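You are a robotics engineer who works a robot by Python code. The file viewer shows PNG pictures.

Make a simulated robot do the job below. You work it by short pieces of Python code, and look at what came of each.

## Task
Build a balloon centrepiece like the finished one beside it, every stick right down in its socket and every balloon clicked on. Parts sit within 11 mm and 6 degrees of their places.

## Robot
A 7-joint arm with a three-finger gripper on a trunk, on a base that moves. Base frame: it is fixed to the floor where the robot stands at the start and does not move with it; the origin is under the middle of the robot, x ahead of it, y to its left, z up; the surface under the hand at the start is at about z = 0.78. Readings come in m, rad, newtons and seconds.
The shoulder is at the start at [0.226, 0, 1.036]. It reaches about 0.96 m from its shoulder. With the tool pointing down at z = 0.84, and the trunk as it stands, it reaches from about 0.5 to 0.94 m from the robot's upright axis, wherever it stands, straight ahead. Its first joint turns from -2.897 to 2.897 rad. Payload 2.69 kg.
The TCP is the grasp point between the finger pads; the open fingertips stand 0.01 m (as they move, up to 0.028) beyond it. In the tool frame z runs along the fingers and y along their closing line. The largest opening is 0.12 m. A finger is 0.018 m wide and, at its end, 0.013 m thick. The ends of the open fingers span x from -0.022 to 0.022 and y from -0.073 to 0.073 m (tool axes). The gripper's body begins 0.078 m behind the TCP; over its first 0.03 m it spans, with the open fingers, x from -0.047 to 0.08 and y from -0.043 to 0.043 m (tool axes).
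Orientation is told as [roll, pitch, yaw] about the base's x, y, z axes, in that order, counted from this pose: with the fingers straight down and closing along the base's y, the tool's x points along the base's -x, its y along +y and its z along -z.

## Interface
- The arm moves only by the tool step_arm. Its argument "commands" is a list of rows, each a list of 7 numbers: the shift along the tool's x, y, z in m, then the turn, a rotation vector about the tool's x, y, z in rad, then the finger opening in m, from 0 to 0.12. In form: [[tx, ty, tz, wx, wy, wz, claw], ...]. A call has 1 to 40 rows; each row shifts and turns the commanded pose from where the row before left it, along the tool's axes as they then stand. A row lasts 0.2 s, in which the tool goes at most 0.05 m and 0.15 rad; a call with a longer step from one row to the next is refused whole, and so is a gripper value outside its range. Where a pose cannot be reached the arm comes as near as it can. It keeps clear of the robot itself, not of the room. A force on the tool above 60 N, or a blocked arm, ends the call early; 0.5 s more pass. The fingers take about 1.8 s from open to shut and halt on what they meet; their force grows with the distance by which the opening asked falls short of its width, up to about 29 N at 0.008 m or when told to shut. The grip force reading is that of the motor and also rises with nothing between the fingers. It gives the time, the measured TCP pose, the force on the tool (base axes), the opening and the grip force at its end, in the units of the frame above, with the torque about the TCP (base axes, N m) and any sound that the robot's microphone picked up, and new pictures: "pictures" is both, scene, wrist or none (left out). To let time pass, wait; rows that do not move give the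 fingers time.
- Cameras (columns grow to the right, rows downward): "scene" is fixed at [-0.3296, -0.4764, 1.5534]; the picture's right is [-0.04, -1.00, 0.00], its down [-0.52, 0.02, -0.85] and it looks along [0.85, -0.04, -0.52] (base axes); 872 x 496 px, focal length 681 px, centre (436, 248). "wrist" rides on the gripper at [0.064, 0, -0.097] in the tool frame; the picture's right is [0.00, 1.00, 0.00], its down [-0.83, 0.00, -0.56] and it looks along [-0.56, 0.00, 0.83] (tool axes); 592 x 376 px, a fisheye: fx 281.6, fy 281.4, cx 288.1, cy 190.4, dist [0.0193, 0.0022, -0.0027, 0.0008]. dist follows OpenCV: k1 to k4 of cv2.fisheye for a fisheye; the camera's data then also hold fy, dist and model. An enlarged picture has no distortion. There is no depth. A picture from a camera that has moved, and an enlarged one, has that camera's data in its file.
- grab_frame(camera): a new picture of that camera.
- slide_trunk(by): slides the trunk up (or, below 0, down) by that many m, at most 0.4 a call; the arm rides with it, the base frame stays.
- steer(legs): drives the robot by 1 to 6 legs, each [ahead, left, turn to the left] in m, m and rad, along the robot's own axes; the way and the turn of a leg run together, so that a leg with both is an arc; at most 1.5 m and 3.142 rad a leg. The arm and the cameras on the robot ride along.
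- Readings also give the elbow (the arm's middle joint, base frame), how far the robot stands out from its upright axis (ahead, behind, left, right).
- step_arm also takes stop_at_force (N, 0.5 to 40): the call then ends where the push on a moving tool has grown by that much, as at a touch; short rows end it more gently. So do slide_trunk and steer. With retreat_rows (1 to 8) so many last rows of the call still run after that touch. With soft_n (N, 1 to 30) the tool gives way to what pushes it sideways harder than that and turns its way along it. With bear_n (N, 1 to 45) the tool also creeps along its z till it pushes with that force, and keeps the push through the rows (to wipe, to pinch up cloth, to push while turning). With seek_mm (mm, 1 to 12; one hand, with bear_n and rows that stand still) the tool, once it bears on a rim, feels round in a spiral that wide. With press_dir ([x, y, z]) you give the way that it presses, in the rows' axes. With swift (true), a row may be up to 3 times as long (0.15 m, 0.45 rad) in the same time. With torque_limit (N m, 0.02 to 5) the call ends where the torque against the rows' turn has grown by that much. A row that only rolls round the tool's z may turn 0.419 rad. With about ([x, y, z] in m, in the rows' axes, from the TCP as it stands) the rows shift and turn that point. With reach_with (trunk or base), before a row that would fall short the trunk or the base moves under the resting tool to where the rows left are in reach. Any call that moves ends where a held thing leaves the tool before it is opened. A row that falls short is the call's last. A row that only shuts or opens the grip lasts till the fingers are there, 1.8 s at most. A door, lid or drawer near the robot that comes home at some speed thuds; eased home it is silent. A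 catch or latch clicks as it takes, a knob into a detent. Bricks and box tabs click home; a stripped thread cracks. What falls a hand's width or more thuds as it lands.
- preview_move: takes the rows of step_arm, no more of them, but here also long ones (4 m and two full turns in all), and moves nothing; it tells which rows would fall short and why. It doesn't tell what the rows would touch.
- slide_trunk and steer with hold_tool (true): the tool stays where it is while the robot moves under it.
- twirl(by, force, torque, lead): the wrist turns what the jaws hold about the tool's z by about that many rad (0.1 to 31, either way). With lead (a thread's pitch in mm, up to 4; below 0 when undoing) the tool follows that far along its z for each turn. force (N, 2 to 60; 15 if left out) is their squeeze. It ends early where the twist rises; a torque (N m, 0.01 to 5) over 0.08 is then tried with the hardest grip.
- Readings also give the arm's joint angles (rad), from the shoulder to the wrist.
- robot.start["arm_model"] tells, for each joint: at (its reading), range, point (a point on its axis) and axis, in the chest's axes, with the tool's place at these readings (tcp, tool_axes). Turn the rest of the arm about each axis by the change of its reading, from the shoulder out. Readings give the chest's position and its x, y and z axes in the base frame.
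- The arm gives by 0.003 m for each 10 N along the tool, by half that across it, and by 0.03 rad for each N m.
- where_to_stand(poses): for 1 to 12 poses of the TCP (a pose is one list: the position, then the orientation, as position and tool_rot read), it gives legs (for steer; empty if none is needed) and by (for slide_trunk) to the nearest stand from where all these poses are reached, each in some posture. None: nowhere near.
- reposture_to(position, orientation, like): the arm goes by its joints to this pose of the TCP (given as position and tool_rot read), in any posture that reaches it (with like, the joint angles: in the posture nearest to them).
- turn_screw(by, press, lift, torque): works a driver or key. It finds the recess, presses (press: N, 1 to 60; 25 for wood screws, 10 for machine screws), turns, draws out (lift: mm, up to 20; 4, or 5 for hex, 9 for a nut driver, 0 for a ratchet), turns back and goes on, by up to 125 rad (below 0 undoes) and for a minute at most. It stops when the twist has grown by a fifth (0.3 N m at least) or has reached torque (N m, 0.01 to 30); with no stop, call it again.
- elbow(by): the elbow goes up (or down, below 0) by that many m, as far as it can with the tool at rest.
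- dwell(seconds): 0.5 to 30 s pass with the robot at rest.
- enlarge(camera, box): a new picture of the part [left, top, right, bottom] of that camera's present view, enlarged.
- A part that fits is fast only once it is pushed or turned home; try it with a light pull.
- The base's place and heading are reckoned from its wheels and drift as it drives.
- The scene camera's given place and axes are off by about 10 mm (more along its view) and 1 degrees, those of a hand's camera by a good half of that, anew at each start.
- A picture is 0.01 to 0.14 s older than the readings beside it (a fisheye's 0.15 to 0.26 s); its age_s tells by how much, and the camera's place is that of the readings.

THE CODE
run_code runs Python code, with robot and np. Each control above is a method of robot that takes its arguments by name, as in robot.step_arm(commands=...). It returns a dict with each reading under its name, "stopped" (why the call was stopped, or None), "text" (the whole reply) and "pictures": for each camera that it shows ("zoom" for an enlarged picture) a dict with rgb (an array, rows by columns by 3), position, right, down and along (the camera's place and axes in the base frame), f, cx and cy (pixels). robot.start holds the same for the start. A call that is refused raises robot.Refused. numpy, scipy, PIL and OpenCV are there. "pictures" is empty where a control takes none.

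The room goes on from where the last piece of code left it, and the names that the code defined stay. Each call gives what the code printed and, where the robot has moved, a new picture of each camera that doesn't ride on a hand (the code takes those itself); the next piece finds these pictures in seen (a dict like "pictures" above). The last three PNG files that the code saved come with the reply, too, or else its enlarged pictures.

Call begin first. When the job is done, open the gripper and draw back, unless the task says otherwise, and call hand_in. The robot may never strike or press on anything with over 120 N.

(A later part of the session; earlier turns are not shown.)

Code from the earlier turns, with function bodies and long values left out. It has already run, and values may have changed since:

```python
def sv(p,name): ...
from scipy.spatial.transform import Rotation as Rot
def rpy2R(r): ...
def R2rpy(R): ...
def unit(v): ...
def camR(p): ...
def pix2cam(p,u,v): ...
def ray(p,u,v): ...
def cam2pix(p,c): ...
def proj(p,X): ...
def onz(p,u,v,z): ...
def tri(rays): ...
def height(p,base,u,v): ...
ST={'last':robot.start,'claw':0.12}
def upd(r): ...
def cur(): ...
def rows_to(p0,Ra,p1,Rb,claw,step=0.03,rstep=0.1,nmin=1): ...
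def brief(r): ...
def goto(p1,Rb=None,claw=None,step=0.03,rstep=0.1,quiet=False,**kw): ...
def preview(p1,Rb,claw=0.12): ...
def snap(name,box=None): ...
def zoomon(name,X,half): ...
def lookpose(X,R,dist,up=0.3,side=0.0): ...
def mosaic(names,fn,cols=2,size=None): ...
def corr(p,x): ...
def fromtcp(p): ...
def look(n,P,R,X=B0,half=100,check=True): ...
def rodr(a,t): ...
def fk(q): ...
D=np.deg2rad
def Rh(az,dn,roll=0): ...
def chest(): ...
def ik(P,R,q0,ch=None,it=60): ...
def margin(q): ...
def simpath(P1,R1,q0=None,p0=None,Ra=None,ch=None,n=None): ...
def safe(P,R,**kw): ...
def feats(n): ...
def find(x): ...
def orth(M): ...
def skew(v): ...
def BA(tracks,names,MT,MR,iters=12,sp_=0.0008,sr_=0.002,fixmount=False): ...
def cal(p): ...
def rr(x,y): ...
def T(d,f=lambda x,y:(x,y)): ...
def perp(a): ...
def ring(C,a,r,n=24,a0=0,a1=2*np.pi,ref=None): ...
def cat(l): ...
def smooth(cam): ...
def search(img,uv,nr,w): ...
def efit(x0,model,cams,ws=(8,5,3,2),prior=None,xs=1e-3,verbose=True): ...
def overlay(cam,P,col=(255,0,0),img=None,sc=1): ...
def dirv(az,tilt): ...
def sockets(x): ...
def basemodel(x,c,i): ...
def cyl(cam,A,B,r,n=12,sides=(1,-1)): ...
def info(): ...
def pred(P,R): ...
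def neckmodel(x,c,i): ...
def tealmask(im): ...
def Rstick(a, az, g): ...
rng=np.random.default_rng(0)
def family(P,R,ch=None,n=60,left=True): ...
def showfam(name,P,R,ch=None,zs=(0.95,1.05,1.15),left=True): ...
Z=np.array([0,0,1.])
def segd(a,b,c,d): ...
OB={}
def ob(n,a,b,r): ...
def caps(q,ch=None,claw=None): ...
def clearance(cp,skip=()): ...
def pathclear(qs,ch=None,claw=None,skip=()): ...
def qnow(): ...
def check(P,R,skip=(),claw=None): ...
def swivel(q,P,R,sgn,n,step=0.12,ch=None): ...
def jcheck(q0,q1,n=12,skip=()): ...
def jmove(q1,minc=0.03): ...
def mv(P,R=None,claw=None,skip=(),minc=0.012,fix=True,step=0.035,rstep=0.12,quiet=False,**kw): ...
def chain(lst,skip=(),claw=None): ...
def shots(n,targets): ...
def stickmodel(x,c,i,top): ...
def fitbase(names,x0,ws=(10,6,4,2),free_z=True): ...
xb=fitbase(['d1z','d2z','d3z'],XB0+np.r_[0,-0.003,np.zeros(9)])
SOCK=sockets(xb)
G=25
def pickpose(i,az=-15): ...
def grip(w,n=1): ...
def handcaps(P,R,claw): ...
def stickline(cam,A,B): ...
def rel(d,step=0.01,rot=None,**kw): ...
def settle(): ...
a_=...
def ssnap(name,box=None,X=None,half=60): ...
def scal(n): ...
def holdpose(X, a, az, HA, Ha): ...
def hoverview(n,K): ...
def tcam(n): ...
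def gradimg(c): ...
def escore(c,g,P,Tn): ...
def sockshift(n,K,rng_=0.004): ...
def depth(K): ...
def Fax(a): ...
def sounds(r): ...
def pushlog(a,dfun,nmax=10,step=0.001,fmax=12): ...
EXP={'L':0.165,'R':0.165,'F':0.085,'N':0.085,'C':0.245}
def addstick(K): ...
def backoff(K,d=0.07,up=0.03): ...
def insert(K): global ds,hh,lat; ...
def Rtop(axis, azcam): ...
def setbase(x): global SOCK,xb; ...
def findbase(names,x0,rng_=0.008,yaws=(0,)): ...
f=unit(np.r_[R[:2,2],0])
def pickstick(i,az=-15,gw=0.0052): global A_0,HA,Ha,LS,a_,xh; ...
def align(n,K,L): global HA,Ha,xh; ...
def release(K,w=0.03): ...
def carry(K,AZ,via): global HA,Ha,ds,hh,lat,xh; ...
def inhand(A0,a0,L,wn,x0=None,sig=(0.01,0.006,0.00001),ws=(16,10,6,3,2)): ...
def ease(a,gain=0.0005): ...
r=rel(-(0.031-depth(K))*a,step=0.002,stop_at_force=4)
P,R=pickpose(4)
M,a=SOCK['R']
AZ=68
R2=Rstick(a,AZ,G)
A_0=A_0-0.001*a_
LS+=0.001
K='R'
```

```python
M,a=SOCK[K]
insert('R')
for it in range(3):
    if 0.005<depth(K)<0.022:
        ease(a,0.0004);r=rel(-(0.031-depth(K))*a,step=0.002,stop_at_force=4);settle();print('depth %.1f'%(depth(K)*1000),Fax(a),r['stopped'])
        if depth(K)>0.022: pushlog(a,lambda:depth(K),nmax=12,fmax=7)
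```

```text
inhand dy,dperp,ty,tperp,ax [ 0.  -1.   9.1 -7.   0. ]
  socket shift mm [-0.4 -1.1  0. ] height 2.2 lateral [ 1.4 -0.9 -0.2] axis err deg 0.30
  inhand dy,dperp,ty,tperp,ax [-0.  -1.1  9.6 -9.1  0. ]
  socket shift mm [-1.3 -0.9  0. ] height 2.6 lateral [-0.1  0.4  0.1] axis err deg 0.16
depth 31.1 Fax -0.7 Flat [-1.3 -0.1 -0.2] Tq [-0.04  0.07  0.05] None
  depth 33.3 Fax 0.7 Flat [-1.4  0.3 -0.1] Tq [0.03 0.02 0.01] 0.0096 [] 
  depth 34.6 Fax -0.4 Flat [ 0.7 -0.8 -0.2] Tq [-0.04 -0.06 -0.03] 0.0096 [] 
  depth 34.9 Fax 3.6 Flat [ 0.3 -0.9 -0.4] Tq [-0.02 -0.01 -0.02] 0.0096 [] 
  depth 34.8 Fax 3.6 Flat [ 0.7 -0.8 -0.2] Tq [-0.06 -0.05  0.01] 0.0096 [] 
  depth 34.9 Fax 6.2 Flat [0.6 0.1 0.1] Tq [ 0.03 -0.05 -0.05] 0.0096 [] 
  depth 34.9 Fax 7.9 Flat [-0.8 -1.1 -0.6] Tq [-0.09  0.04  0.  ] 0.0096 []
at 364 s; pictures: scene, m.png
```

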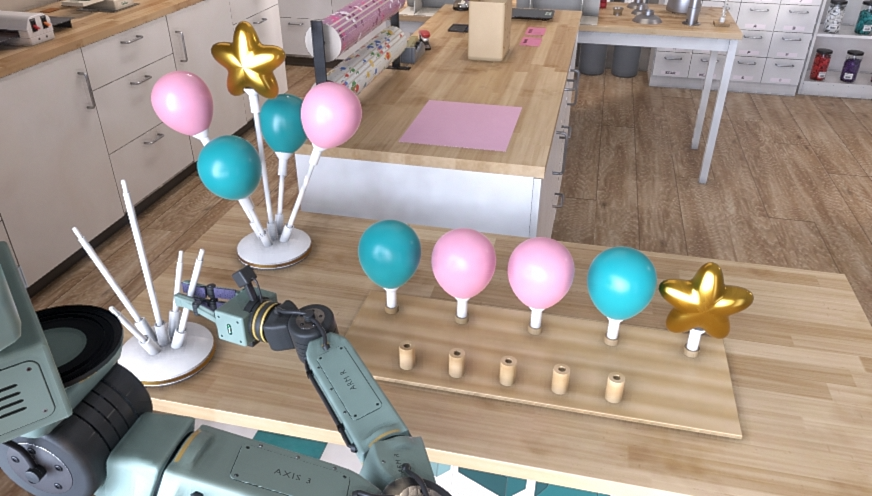

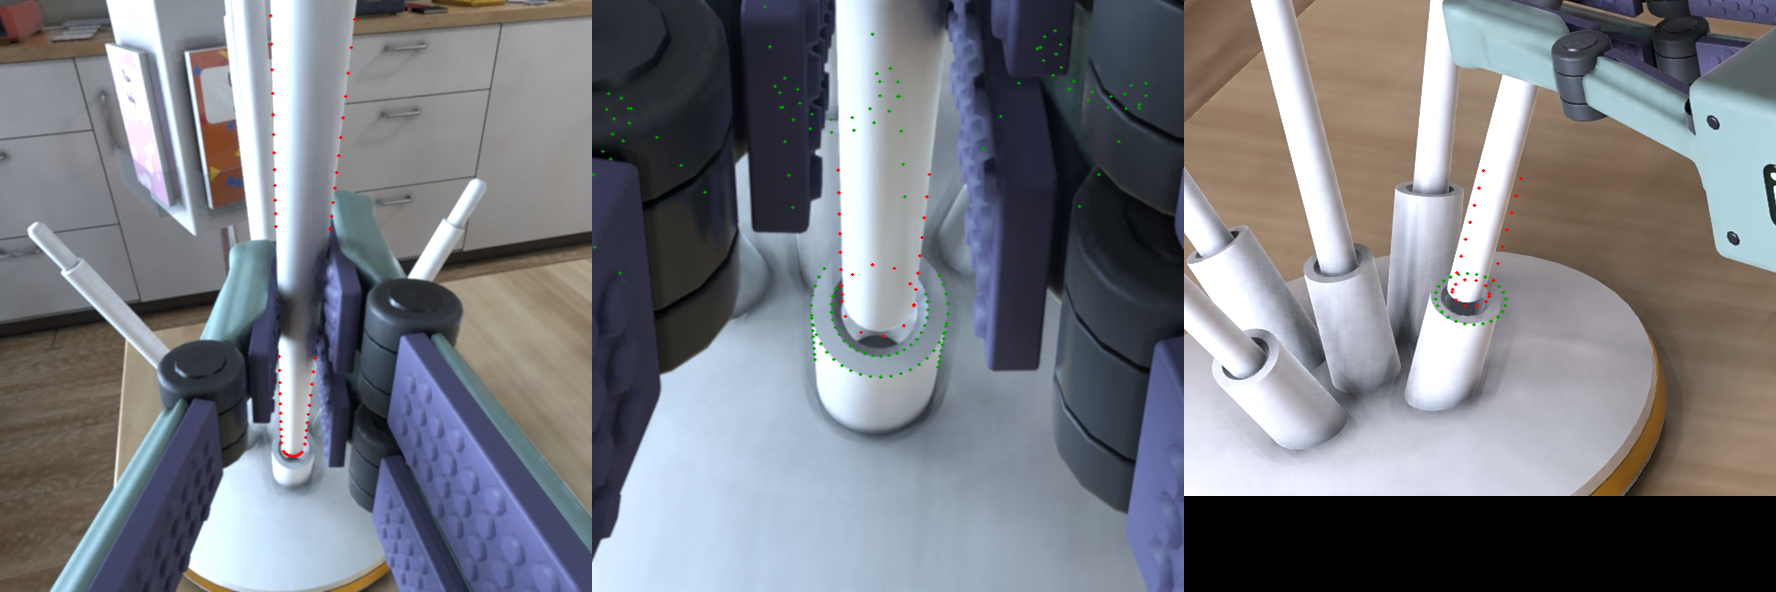

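```python
rel(0.003*a,step=0.002);grip(0.016);grip(0.034);addstick('R');backoff('R',0.06,0.035);settle()
mv([0.53,-0.27,1.03],Rh(62,15),fix=False);grip(0.12)
TIP={k:SOCK[k][0]+(EXP[k]+0.018)*SOCK[k][1] for k in SOCK}
PL=[([0.53,-0.26,1.09],Rh(68,5)),([0.66,-0.24,1.10],Rh(100,10)),([0.60,-0.13,1.19],Rh(75,35))]
chain(PL)
for n,(P,R) in zip(['t1','t2','t3'],PL):
    mv(P,R);shots(n,{'z':(SOCK['C'][0]+[0,0,0.13],150)})
    for k in TIP: zoomon(n+k,TIP[k]-0.015*SOCK[k][1],45)
mosaic(['t1z','t2z','t3z'],'m.png',cols=3)
```

```text
opening 0.0164 grip 0.1 F [0.3, -0.4, 0.5] None
opening 0.0347 grip 0.0 F [-0.4, -1.2, 0.2] None
at [ 0.5395 -0.1892  0.9254] err mm [ 0.1 -1.5  0.1] mrad [-1. 10.  4.] q [ 1.01  1.24 -1.72  2.24 -0.48  0.83 -1.36] elb [ 0.07 -0.46  0.91] F [0.1, -0.8, 0.1] cl (0.053, 'box', 'table')
at [ 0.5291 -0.2665  1.033 ] err mm [-0.9  3.5  3. ] mrad [-2. -3. -4.] q [ 1.01  1.52 -1.4   2.11 -0.37  1.03 -1.2 ] elb [ 0.07 -0.48  1.03] F [0.3, -0.4, 1.1] cl (0.078, 'fa', 'stR')
opening 0.12 grip 0.1 F [0.2, 0.2, 0.3] None
[ 0.53 -0.26  1.09] True [ 0.92  1.46 -1.31  2.03 -0.23  1.11 -1.2 ] q1max 0.97 elb [ 0.1  -0.49  1.01] (0.113, 'fa', 'stR')
[ 0.66 -0.24  1.1 ] True [ 0.2   1.59 -1.32  1.23 -0.21  1.73 -1.35] q1max 0.82 elb [ 0.35 -0.45  1.06] (0.072, 'box', 'bal0')
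[ 0.6  -0.13  1.19] True [ 0.54  2.05 -1.16  1.79 -0.27  1.17 -0.9 ] q1max 0.54 elb [ 0.23 -0.44  1.22] (0.087, 'fc', 'mbalN')
at [ 0.5297 -0.2603  1.0918] err mm [-0.3 -0.3  1.8] mrad [-6.  2.  3.] q [ 0.92  1.48 -1.3   2.03 -0.22  1.11 -1.2 ] elb [ 0.1  -0.48  1.01] F [-0.8, -0.4, 0.1] cl (0.127, 'fa', 'stR')
at [ 0.6605 -0.2399  1.0999] err mm [ 0.5  0.1 -0.1] mrad [ 1. -4. -3.] q [ 0.19  1.6  -1.3   1.22 -0.2   1.73 -1.33] elb [ 0.35 -0.45  1.05] F [-0.5, -0.1, 0.3] cl (0.072, 'box', 'bal0')
at [ 0.6003 -0.1287  1.1911] err mm [0.3 1.3 1.1] mrad [ 3. -0.  2.] q [ 0.47  1.93 -1.07  1.79 -0.42  1.23 -0.76] elb [ 0.25 -0.46  1.18] F [-0.6, -0.2, -1.1] cl (0.104, 'fa', 'stC')
at 380 s; pictures: scene, m.png
```

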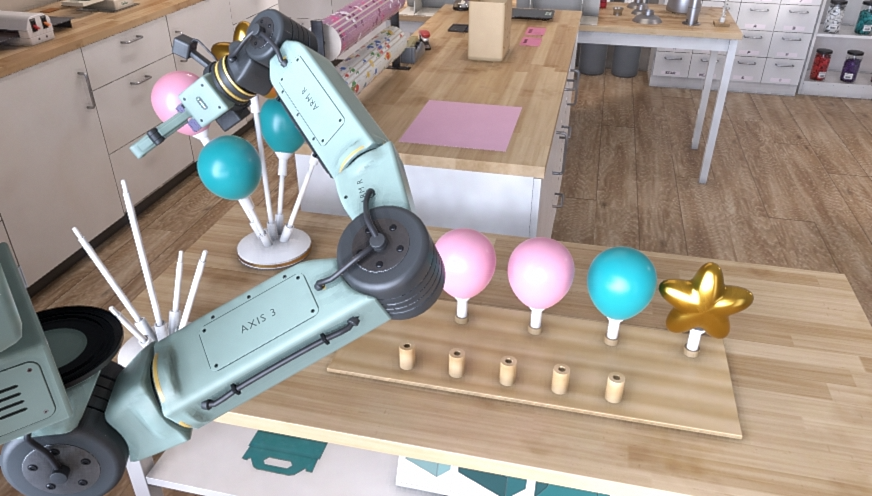

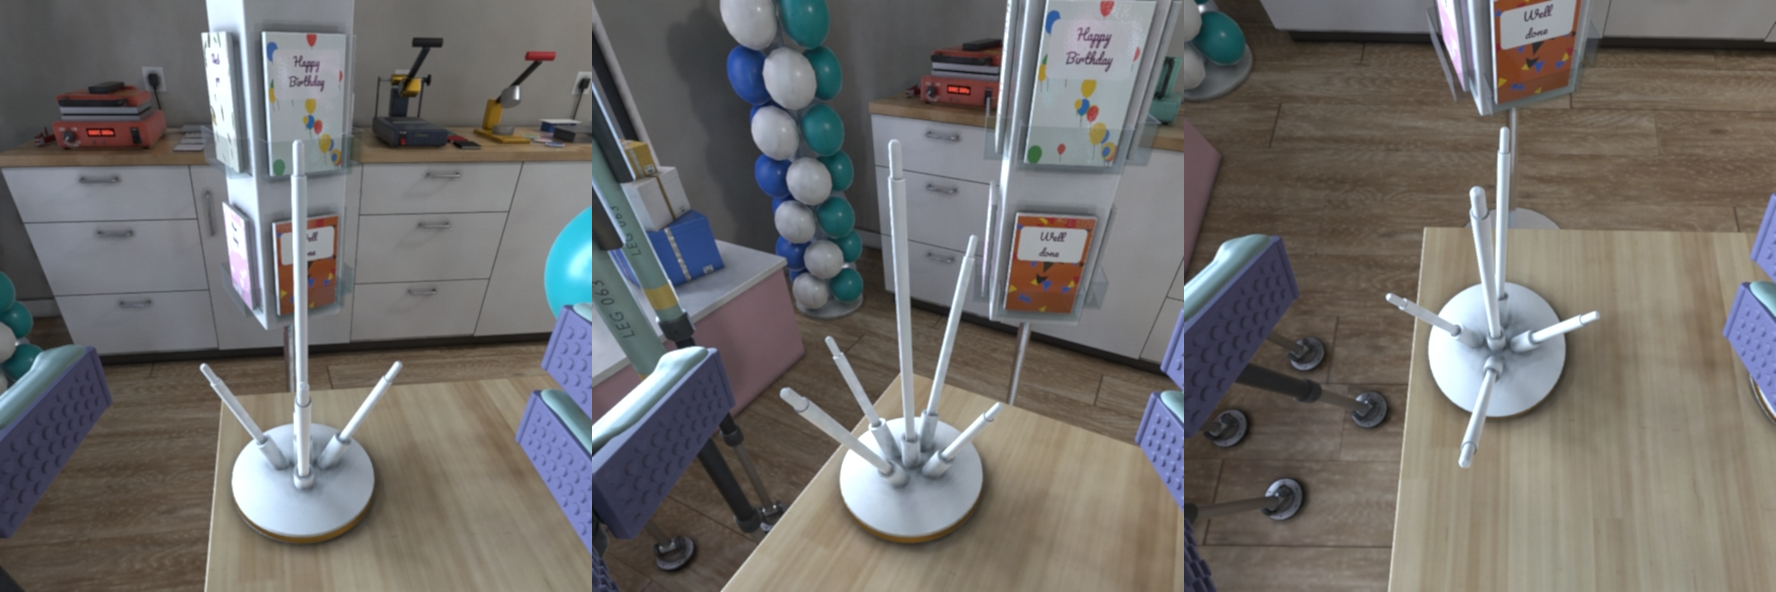

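```python
for n in ['t1z','t2z','t3z']: print(findbase([n],xb,0.004)[:4])
tips0={'C':T({'t1z':(298,142),'t2z':(303,141),'t3z':(293,189)}),'N':T({'t1z':(204,367),'t2z':(238,339),'t3z':(206,297)}),'F':T({'t1z':(399,364),'t2z':(407,404),'t3z':(413,316)}),'L':T({'t2z':(381,237),'t3z':(320,129)}),'R':T({'t1z':(302,385),'t2z':(192,393),'t3z':(280,464)})}
def tipmodel(Tp,d,c,L):
    v=c['position']-Tp
    return cat([cyl(c,Tp-0.003*d,Tp-0.014*d,0.0036,6),cyl(c,Tp-0.021*d,Tp-(L-0.004)*d,0.005,16),ring(Tp-0.018*d,d,0.005,8,-1.3,1.3,v)])
STICK={};ims=[]
for k in 'CFLNR':
    M,a=SOCK[k];T0=tips0[k][0];L=EXP[k]+0.018;cs=[cal(n+k) for n in ['t1','t2','t3'] if not (n=='t1' and k=='L')]
    def md(x,c,i): return tipmodel(x[:3],unit(x[:3]-M-x[3:6]),c,L)
    x=efit(np.r_[T0,0,0,0],md,cs,ws=(8,5,3,2),prior=lambda x:x[3:6]/0.0005)
    d=unit(x[:3]-M-x[3:6]);STICK[k]=(x[:3],d)
    print(k,'tip',x[:3],'manual',T0,tips0[k][1],'len %.1f'%(np.linalg.norm(x[:3]-M)*1000),'off nominal',np.round((x[:3]-TIP[k])*1000,1),'lean %.2f'%np.rad2deg(np.arccos(d@a)))
    ims.append(overlay(cs[-2],np.vstack([md(x,cs[-2],0)[0],x[:3]])))
mosaic(ims,'m.png',cols=3)
print('card corners',T({'t1z':(263,32),'t2z':(453,1)}),T({'t1z':(274,219),'t2z':(424,213),'t3z':(306,2)}),T({'t1z':(334,309),'t2z':(491,314),'t3z':(390,88)}),T({'t1z':(270,326),'t2z':(399,320),'t3z':(302,114)}))
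```

```text
fit median px 0.48
[ 0.6006 -0.0508  0.85   -0.333 ]
  fit median px 0.57
[ 0.6007 -0.0515  0.85   -0.3265]
  fit median px 0.51
[ 0.6019 -0.0502  0.85   -0.3316]
  fit median px 0.36
C tip [ 0.6013 -0.0494  1.1137] manual [ 0.6015 -0.0494  1.1145] [0.3 1.  1.1] len 263.7 off nominal [-0.7  1.6  0.7] lean 0.64
  fit median px 0.48
F tip [ 0.6838 -0.0799  0.9402] manual [ 0.6833 -0.0815  0.9425] [0.8 0.8 1.4] len 103.4 off nominal [ 2.9 -1.1 -0.9] lean 1.76
  fit median px 0.28
L tip [0.6428 0.0612 1.0172] manual [0.6421 0.0658 1.0118] [1.4 1.4] len 187.1 off nominal [2.2 2.6 3. ] lean 1.59
  fit median px 0.30
N tip [ 0.5199 -0.0199  0.9391] manual [ 0.5203 -0.0209  0.9397] [0.7 0.3 0.6] len 102.9 off nominal [-3.2  3.3 -2.1] lean 1.18
  fit median px 0.43
R tip [ 0.5601 -0.165   1.013 ] manual [ 0.5603 -0.1652  1.0145] [1.1 1.2 0.7] len 184.1 off nominal [-3.3 -4.4 -1.2] lean 1.26
card corners (array([0.68  , 0.2826, 1.1725]), array([1.4, 1.4])) (array([0.6798, 0.2741, 0.9622]), array([3. , 2.8, 0.3])) (array([0.8107, 0.3175, 0.7759]), array([ 9.5, 10.6,  6.1])) (array([0.6669, 0.292 , 0.7754]), array([2.2, 4.9, 3.5]))
at 380 s; pictures: m.png
```

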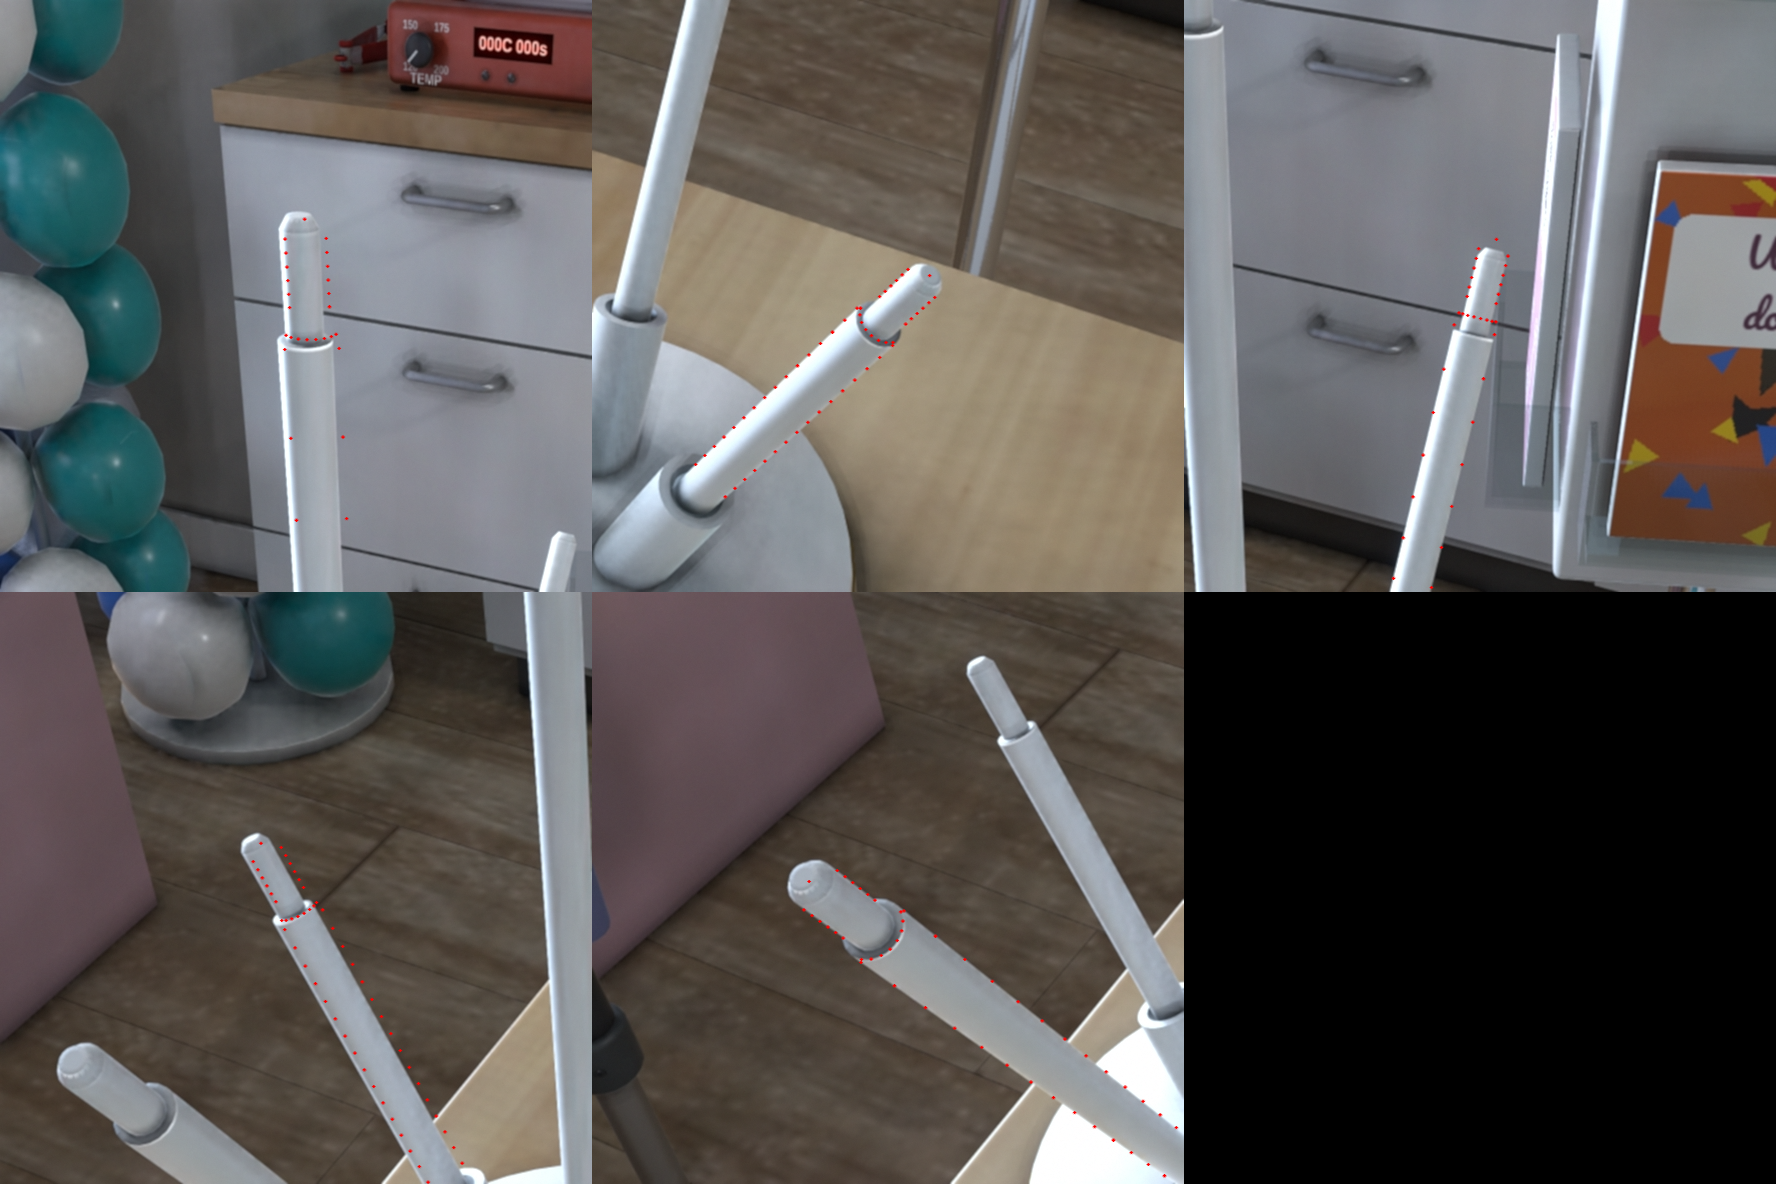

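```python
for k in 'CFLNR':
    M,a=SOCK[k];Tp,d=STICK[k];EXP[k]={'C':0.2437,'F':0.0835,'N':0.0835,'L':0.164,'R':0.164}[k]
    STICK[k]=(Tp+d*(EXP[k]+0.02-(Tp-M)@d),d);ob('st'+k,M,STICK[k][0],0.005)
OB.pop('cards')
for i,(x,y) in enumerate([(0.705,0.33),(0.79,0.355),(0.68,0.42)]): ob('cards%d'%i,[x,y,0.8],[x,y,1.65],0.065)
for n in list(OB):
    if n.startswith('mst') or n.startswith('mbal'): a_1,b_1,r_1=OB[n];OB[n]=(a_1+[0,-0.005,0],b_1+[0,-0.005,0],r_1)
BAL=[np.array([0.7095,-0.4355])+i*np.array([-0.0362,-0.1303]) for i in range(5)]
for i in range(5): ob('bal%d'%i,np.r_[BAL[i],0.921 if i<4 else 0.899],None,0.055 if i<4 else 0.08)
HC=0.1165;BETA=30;ZB=-0.006
def Rball(axis,phi,beta=None):
    b=D(BETA if beta is None else beta);up=unit(axis);h=np.array([np.cos(D(phi)),np.sin(D(phi)),0])
    ax=np.cross(Z,up)
    if np.linalg.norm(ax)>1e-9: h=Rot.from_rotvec(unit(ax)*np.arccos(up[2])).apply(h)
    z=-(np.cos(b)*up+np.sin(b)*h);x=-np.sin(b)*up+np.cos(b)*h;return np.c_[x,np.cross(z,x),z]
def placepose(k,phi,h=0.0):
    Tp,d=STICK[k];R=Rball(d,phi);return Tp+d*(HC-0.02+h)-ZB*R[:,2],R
def bestq(P,R,ch=None,skip=(),claw=0.12,n=14):
    best=None
    for i in range(n):
        q0=np.array([rng.uniform(-0.5,1.3),rng.uniform(1.2,2.15),rng.uniform(-1.8,-0.7),1.8,rng.uniform(-2,-0.5),1.3,rng.uniform(-2.8,2.8)])
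        q,ok=ik(P,R,q0,ch,it=40)
        if not ok or q[2]>0 or q[5]<0 or q[0]>1.5: continue
        cl=clearance(caps(q,ch,claw),skip);sc=min(cl[0],0.06)+0.15*min(margin(q),0.15)
        if best is None or sc>best[0]: best=(sc,q,cl)
    return best
def addball(k): Tp,d=STICK[k];ob('b'+k,Tp+d*(HC-0.02),None,0.055 if k!='C' else 0.08)
def scan(k,placed,ch=None,phis=range(0,360,30)):
    for j in placed: addball(j)
    print('--',k,'with',placed)
    for phi in phis:
        P,R=placepose(k,phi,0.0);b=bestq(P,R,ch,skip=('st'+k,))
        if b is None: continue
        P2,_=placepose(k,phi,0.04);q2,ok=ik(P2,R,b[1],ch)
        print(phi,np.round(b[1],2),b[2],'hover',ok,'m %.2f'%min(margin(q2),margin(b[1])),clearance(caps(q2,ch,0.12),('st'+k,)))
    for j in placed: OB.pop('b'+j)
scan('F','');scan('N','');scan('L','F')
```

```text
-- F with 
120 [-0.49  2.07 -1.68  1.26 -1.19  1.94 -1.43] (0.026, 'fc', 'mbalN') hover True m 0.00 (0.01, 'fc', 'mbalN')
150 [-0.3   1.95 -1.42  1.46 -1.3   1.82 -1.81] (0.038, 'cam', 'stC') hover True m 0.14 (0.046, 'fc', 'mbalN')
180 [-0.16  1.92 -1.36  1.54 -1.2   1.61 -2.29] (0.048, 'cam', 'stC') hover True m 0.21 (0.032, 'fa', 'mbalN')
210 [-0.1   1.83 -1.32  1.51 -1.05  1.53 -2.85] (0.014, 'fap', 'mbalN') hover True m 0.11 (-0.002, 'fa', 'mbalN')
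240 [-0.1   2.   -1.63  1.36 -0.55  1.44  2.67] (-0.015, 'fap', 'mbalN') hover True m 0.14 (-0.025, 'fa', 'mbalN')
270 [-0.24  1.89 -1.63  1.11 -0.47  1.72  2.17] (-0.02, 'fap', 'mbalN') hover True m 0.18 (-0.026, 'fap', 'mbalN')
-- N with 
0 [-0.25  1.98 -1.17  2.08 -0.92  1.84  1.54] (0.045, 'cam', 'stC') hover True m 0.13 (0.066, 'cam', 'stC')
30 [-0.38  2.11 -1.3   2.05 -0.93  1.94  1.1 ] (0.058, 'fbp', 'stC') hover True m 0.01 (0.074, 'fbp', 'stC')
270 [ 0.4   2.08 -0.94  2.51 -1.07  1.    2.82] (0.057, 'fa', 'stC') hover True m 0.06 (0.073, 'fa', 'stC')
300 [ 0.09  1.87 -0.99  2.33 -1.04  1.43  2.39] (0.069, 'body1-1', 'stC') hover True m 0.23 (0.091, 'cam', 'stC')
330 [-0.03  2.   -1.11  2.18 -0.9   1.57  1.88] (0.035, 'cam', 'stC') hover True m 0.12 (0.058, 'cam', 'stC')
-- L with F
180 [-0.77  2.15 -1.46  1.52 -1.48  1.98 -1.99] (0.071, 'wrist', 'cards0') hover False m 0.00 (0.058, 'wrist', 'cards0')
210 [-0.65  2.06 -1.31  1.55 -1.41  1.87 -2.47] (0.089, 'box', 'cards0') hover True m 0.05 (0.072, 'box', 'cards0')
240 [-0.61  2.01 -1.27  1.45 -1.24  1.83 -3.  ] (0.09, 'cam', 'stC') hover False m 0.00 (0.079, 'box', 'cards0')
270 [-0.65  2.03 -1.37  1.25 -0.99  1.86  2.71] (0.089, 'fore', 'stC') hover True m 0.08 (0.081, 'box', 'cards0')
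300 [-0.81  2.13 -1.71  0.98 -0.68  1.99  2.08] (0.083, 'fore', 'stC') hover False m 0.00 (0.082, 'box', 'cards0')
at 380 s; pictures: none, as the robot has not moved
```

```python
from scipy.interpolate import UnivariateSpline
hz=np.array([0.855,0.86,0.865,0.87,0.875,0.88,0.885,0.89,0.895,0.90,0.905,0.91,0.915,0.92,0.925,0.93,0.935,0.94,0.945,0.95,0.955,0.96,0.965,0.97,0.9745])-0.8045
hr=np.array([0.021,0.0266,0.031,0.0353,0.039,0.042,0.0448,0.0473,0.0494,0.051,0.0524,0.0533,0.0538,0.0541,0.054,0.0534,0.0523,0.051,0.049,0.0464,0.0428,0.0378,0.031,0.0215,0.0])
PR2=np.polynomial.Polynomial.fit(hz,hr**2,5);dPR2=PR2.deriv();print(np.round((np.sqrt(np.maximum(PR2(hz),0))-hr)*1000,1))
def ballsil(c,C0,a,n=40):
    # C0 cup bottom, a up axis; silhouette points by polar sweep
    o=c['position']-C0;h0=o@a;v=o-a*h0;rho=max(np.linalg.norm(v),1e-6);e1=v/rho;e2=np.cross(a,e1)
    hs=np.linspace(0.052,0.1695,600);r2=np.maximum(PR2(hs),1e-9);g=(r2-0.5*dPR2(hs)*(hs-h0))/rho
    th=(np.arange(n)+0.5)*2*np.pi/n;P=[]
    for t in np.r_[th,th+1e-3]:
        fv=g-np.sqrt(r2)*np.cos(t);i=np.nonzero(np.diff(np.sign(fv)))[0]
        if len(i): i=i[-1];h=hs[i]+(hs[i+1]-hs[i])*fv[i]/(fv[i]-fv[i+1])
        else: h=hs[np.abs(fv).argmin()]
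        P.append(C0+a*h+np.sqrt(max(PR2(h),0))*(np.cos(t)*e1+np.sin(t)*e2))
    P=np.array(P);Tn=P[n:]-P[:n];return P[:n],Tn/(np.linalg.norm(Tn,axis=1)[:,None]+1e-12)
def collarmodel(x,c,i):
    o=np.array([x[0],x[1],0.8045+x[2]]);v=c['position']-o;v[2]=0
    return cat([ring(o,Z,0.0125,16,-1.8,1.8,v),ring(o,Z,0.0088,10,-1.4,1.4,v),ring(o-0.012*Z,Z,0.0125,10,-1.4,1.4,v),cyl(c,o+0.002*Z,o+0.024*Z,0.0088,8)])
def gridfit(md,x0,cs,rng_=0.008,step=0.0005):
    gs=[gradimg(c) for c in cs];ms=[md(x0,c,i) for i,c in enumerate(cs)];gr=np.arange(-rng_,rng_+1e-9,step)
    b=max((sum(escore(c,g,P+[dx,dy,0],Tn) for c,g,(P,Tn) in zip(cs,gs,ms)),dx,dy) for dx in gr for dy in gr)
    x=np.array(x0,float);x[:2]+=b[1:];return x
for i,vs in enumerate([['s4a','s3b','s2c','p0z'],['s4a','s3b','s3c','p0z'],['s2d','s2c','s4b'],['s2d','s2e','s3d'],['s2e','pk']]):
    cs=[cal(n) for n in vs];x=gridfit(collarmodel,np.r_[BAL[i],0],cs);x=efit(x,collarmodel,cs,ws=(3,2),prior=lambda x:x[2:3]/0.0002);print(i,x,BAL[i]);BAL[i]=x[:2]
def ballpick(i,phi): R=Rball(Z,phi);return np.r_[BAL[i],0.8045+HC]-ZB*R[:,2],R
P,R=ballpick(0,110)
chain([([0.62,-0.28,1.2],Rh(60,60)),([0.66,-0.38,1.12],Rtop(Z,100)),(P-0.09*R[:,2],R),(P,R),(P+[0,0,0.12],R)],skip=('bal0',))
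```

```text
[-0.1 -0.1  0.2  0.  -0.1  0.1  0.  -0.1 -0.1 -0.  -0.1 -0.   0.1  0.1  0.   0.1  0.2 -0.  -0.1 -0.3 -0.3  0.   0.5  0.6  0. ]
  fit median px 0.51
0 [ 0.708  -0.4384 -0.0017] [ 0.7095 -0.4355]
  fit median px 0.42
1 [ 0.6761 -0.5686 -0.0054] [ 0.6733 -0.5658]
  fit median px 0.50
2 [ 0.6391 -0.6988 -0.0014] [ 0.6371 -0.6961]
  fit median px 0.40
3 [ 0.6044 -0.8297 -0.0066] [ 0.6009 -0.8264]
  fit median px 0.26
4 [ 0.5637 -0.9545  0.    ] [ 0.5647 -0.9567]
[ 0.62 -0.28  1.2 ] True [ 0.51  2.16 -1.18  1.45 -0.6   1.59 -0.76] q1max 0.52 elb [ 0.24 -0.42  1.25] (0.113, 'fa', 'stC')
[ 0.66 -0.38  1.12] True [ 0.23  2.13 -1.42  1.24 -1.06  1.87 -1.59] q1max 0.47 elb [ 0.32 -0.4   1.23] (0.125, 'fb', 'mbalR')
[ 0.694 -0.399  0.994] True [ 0.26  2.13 -1.63  1.71 -1.55  1.5  -1.43] q1max 0.27 elb [ 0.31 -0.41  1.22] (0.1, 'fa', 'bal1')
[ 0.709 -0.441  0.916] True [ 0.24  2.01 -1.76  1.67 -1.68  1.4  -1.44] q1max 0.25 elb [ 0.33 -0.43  1.18] (0.039, 'fa', 'bal1')
[ 0.709 -0.441  1.036] True [ 0.25  2.14 -1.62  1.54 -1.52  1.52 -1.6 ] q1max 0.25 elb [ 0.32 -0.41  1.23] (0.04, 'fa', 'bal1')
at 380 s; pictures: none, as the robot has not moved
```

```python
mv([0.62,-0.28,1.19],Rh(60,60),fix=False,quiet=True);mv([0.66,-0.38,1.11],Rtop(Z,100),fix=False,quiet=True)
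mv(P-0.10*R[:,2],R,skip=('bal0',))
def balloonmodel(c,C0,a,neck=True):
    v=c['position']-C0;l=[ballsil(c,C0,a)]
    if neck: l+=[ring(C0,a,0.0088,12,-1.5,1.5,v),cyl(c,C0+0.001*a,C0+0.008*a,0.0088,3)]
    return cat(l)
def fitstanding(n,xy,rng_=0.008):
    c=cal(n);md=lambda x,c,i:balloonmodel(c,np.r_[x[:2],0.8045+x[2]],Z)
    x=gridfit(md,np.r_[xy,0],[c],rng_);x=efit(x,md,[c],ws=(4,3,2),prior=lambda x:x[2:3]/0.0003);return x,overlay(c,md(x,c,0)[0])
snap('q0');snap('q0z',[128,0,448,320]);x,im=fitstanding('q0z',BAL[0]);print(x)
mosaic([im,'q0'],'m.png')
```

```text
at [ 0.6925 -0.3939  1.0017] err mm [ 0.6  0.3 -0.7] mrad [ 0.  4. -7.] q [ 0.25  1.99 -1.48  1.7  -1.66  1.68 -1.44] elb [ 0.32 -0.43  1.18] F [-0.3, -0.2, 0.0] cl (0.108, 'fcp', 'mbalR')
  fit median px 0.35
[ 0.7095 -0.4321  0.0029]
at 386 s; pictures: scene, m.png
```

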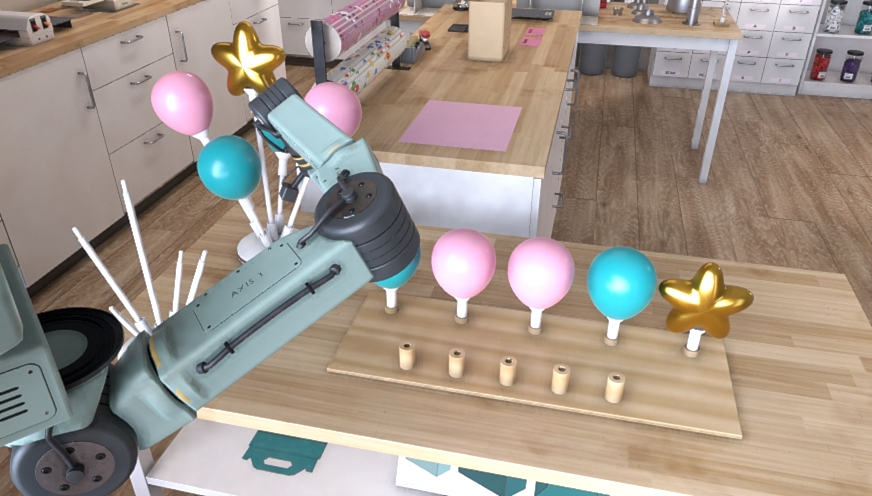

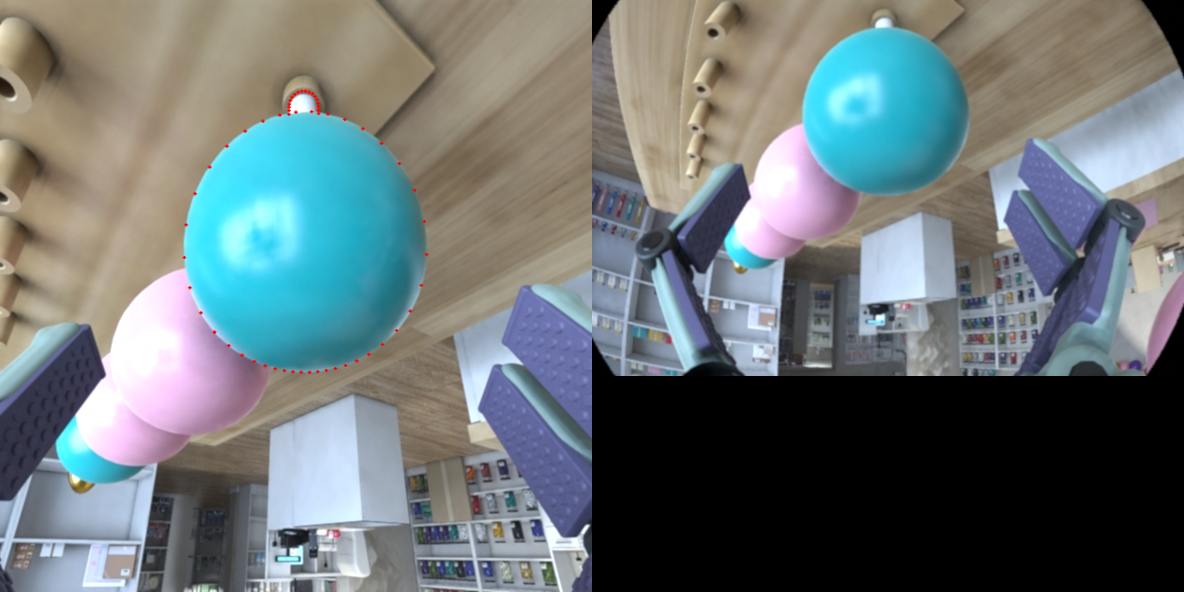

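```python
def fitstanding(n,xy,rng_=0.008):
    c=cal(n);md=lambda x,c,i:balloonmodel(c,np.r_[x[:2],0.8045],Z)
    x=gridfit(md,np.array(xy),[c],rng_);x=efit(x,md,[c],ws=(5,4,3));return x,overlay(c,md(x,c,0)[0])
x,im=fitstanding('q0z',BAL[0]);print(x);BAL[0]=x
P,R=ballpick(0,110)
mv(P-0.05*R[:,2],R,skip=('bal0',),step=0.015)
snap('q1z',[128,0,448,320]);x,im=fitstanding('q1z',BAL[0],0.004);print(x);BAL[0]=(x+BAL[0])/2
P,R=ballpick(0,110)
r=rel(P-cur()[0],step=0.005,stop_at_force=2.5);brief(r);settle()
snap('q2');snap('q2z',[108,0,468,360]);c=tcam('q2z')
mosaic([im,overlay(c,balloonmodel(c,np.r_[BAL[0],0.8045],Z)[0]),'q2'],'m.png',cols=3)
p,Rc=cur();print('centre in tool',Rc.T@(np.r_[BAL[0],0.8045+HC]-p))
```

```text
fit median px 1.37
[ 0.7102 -0.4339]
at [ 0.702  -0.4124  0.9599] err mm [-0.7  0.8  0.8] mrad [-0. -0.  5.] q [ 0.25  1.93 -1.55  1.7  -1.73  1.61 -1.45] elb [ 0.33 -0.44  1.16] F [-0.4, -0.6, -0.9] cl (0.074, 'fa', 'bal1')
  fit median px 0.61
[ 0.7105 -0.4343]
t 391.1 pos [ 0.7113 -0.4387  0.9143] rpy [ 0.005 -0.526 -1.221] F [0.4, 0.3, 0.4] open 0.12 grip 0.0 stopped None
centre in tool [ 0.0007  0.0007 -0.0078]
at 392 s; pictures: scene, m.png
```

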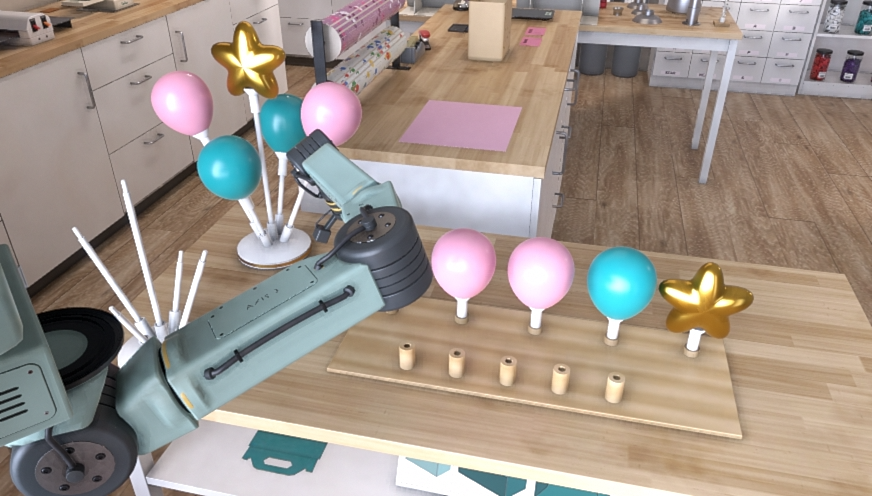

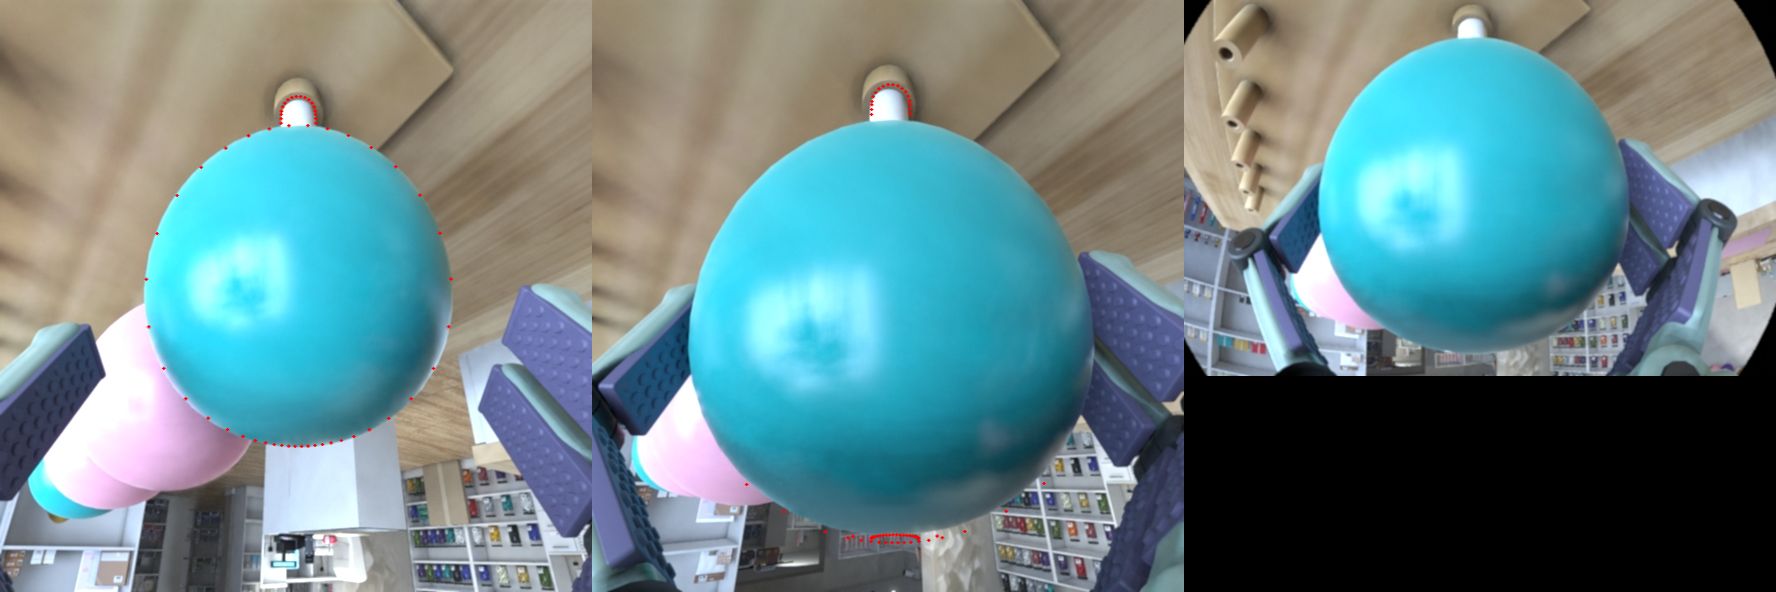

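```python
_h=np.r_[np.linspace(0.052,0.16,110),np.linspace(0.1605,0.17,30)];_t=np.linspace(0,2*np.pi,240,endpoint=False)
_r=np.sqrt(np.maximum(PR2(_h),0));MESH=np.stack([np.outer(_r,np.cos(_t)),np.outer(_r,np.sin(_t)),np.outer(_h,np.ones(240))],-1).reshape(-1,3)
def contour(c,C0,a,n=48):
    b1,b2=perp(a);Wp=C0+MESH@np.array([b1,b2,a]);d=Wp-c['position'];m=unit(C0+HC*a-c['position']);e1,e2=perp(m)
    xy=np.c_[d@e1,d@e2]/(d@m)[:,None];th=np.arange(n)*2*np.pi/n;i=(xy@np.array([np.cos(th),np.sin(th)])).argmax(0)
    return Wp[i],-np.sin(th)[:,None]*e1+np.cos(th)[:,None]*e2
def ballsil(c,C0,a,n=48): return contour(c,C0,a,n)
def fitheld(n,C0,a,ws=(6,4,3),sig=0.003):
    # balloon pose in the tool frame from one wrist picture
    c=tcam(n);p,Rc=c['tcp'],c['R'];C=p+Rc@C0;A=Rc@a
    for w in ws:
        base=balloonmodel(c,C,A);ctr=C+HC*A;b1,b2=perp(A)
        def tf(x): return Rot.from_rotvec(x[3]*b1+x[4]*b2).as_matrix()
        def md(x,c,i): Q=tf(x);return (base[0]-ctr)@Q.T+ctr+x[:3],base[1]@Q.T
        x=efit(np.zeros(5),md,[c],ws=(w,),prior=lambda x:np.r_[x[:3]/sig,x[3:]/0.05],verbose=False)
        A=tf(x)@A;C=ctr+x[:3]-HC*A
    C1,a1=Rc.T@(C-p),Rc.T@A
    print('  held cup',np.round(C1*1000,1),'centre',np.round((C1+HC*a1)*1000,1),'beta %.1f side %.1f'%(np.rad2deg(np.arctan2(-a1[0],-a1[2])),np.rad2deg(np.arcsin(a1[1]))))
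    return C1,a1,overlay(c,balloonmodel(c,C,A)[0])
HBOX=[108,0,468,360]
p,Rc=cur();HA0=Rc.T@(np.r_[BAL[0],0.8045]-p);Ha0=Rc.T@Z;print(HA0)
HA,Ha,im0=fitheld('q2z',HA0,Ha0)
for w in (0.112,0.1085,0.105,0.1015):
    r=grip(w,2)
    if r['grip_force']>10: break
settle();brief(ST['last']);snap('q3z',HBOX);HA,Ha,im=fitheld('q3z',HA,Ha);mosaic([im0,im],'m.png')
```

```text
[0.0591 0.0002 0.093 ]
  held cup [57.4 -0.7 95.4] centre [ 0.7  0.  -6.4] beta 29.1 side 0.4
opening 0.1122 grip 0.0 F [0.5, -0.6, 0.3] None
opening 0.1088 grip 0.0 F [-1.1, -0.2, -0.5] None
opening 0.1078 grip 5.2 F [0.7, 0.4, 0.1] None
opening 0.1078 grip 15.8 F [0.5, 0.2, 0.6] None
t 394.9 pos [ 0.7114 -0.4381  0.915 ] rpy [ 0.007 -0.526 -1.222] F [-0.2, 0.3, -0.1] open 0.1078 grip 15.8 stopped None
  held cup [57.5 -0.8 95.9] centre [ 0.8 -0.  -5.8] beta 29.1 side 0.4
at 395 s; pictures: scene, m.png
```

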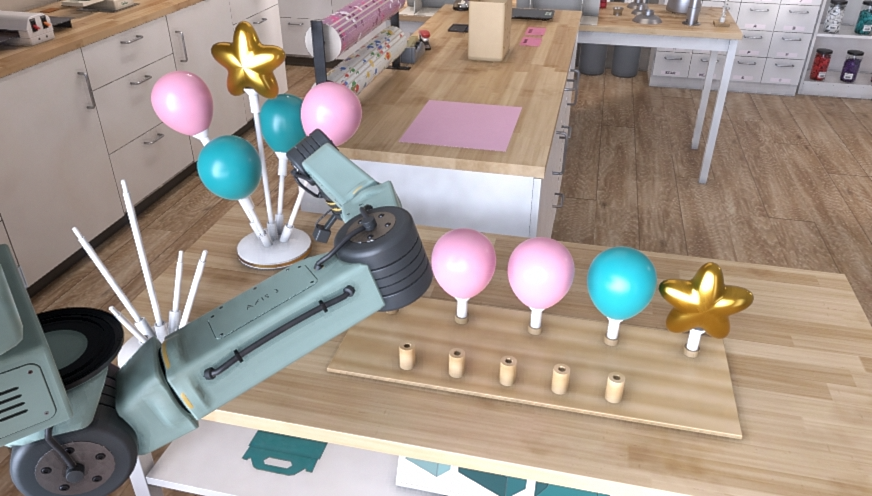

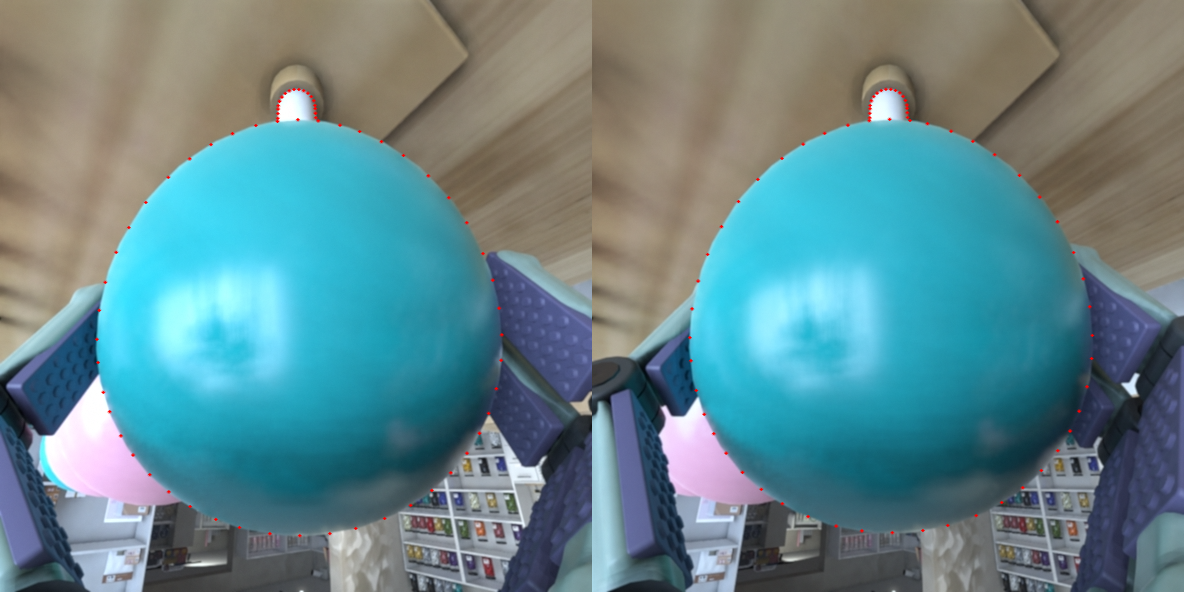

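```python
PG,RG=cur();print('cup world',PG+RG@HA,RG@Ha)
r=rel([0,0,0.035],step=0.003,stop_at_force=5);brief(r);print(sounds(r))
if not r['stopped']:
    rel([0,0,0.06],step=0.02);OB.pop('bal0');settle();snap('q4z',HBOX);HA,Ha,im=fitheld('q4z',HA,Ha)
    zoomon('q4p',np.r_[BAL[0],0.81],40)
    mosaic([im,'q4p'],'m.png')
```

```text
cup world [ 0.7108 -0.4367  0.8032] [-0.0059  0.0165  0.9998]
t 397.8 pos [ 0.7108 -0.4364  0.9494] rpy [ 0.007 -0.526 -1.222] F [0.0, 0.4, 0.4] open 0.1078 grip 15.9 stopped None
[]
  held cup [57.6 -0.8 95.8] centre [ 0.7 -0.  -5.9] beta 29.2 side 0.4
at 400 s; pictures: scene, m.png
```

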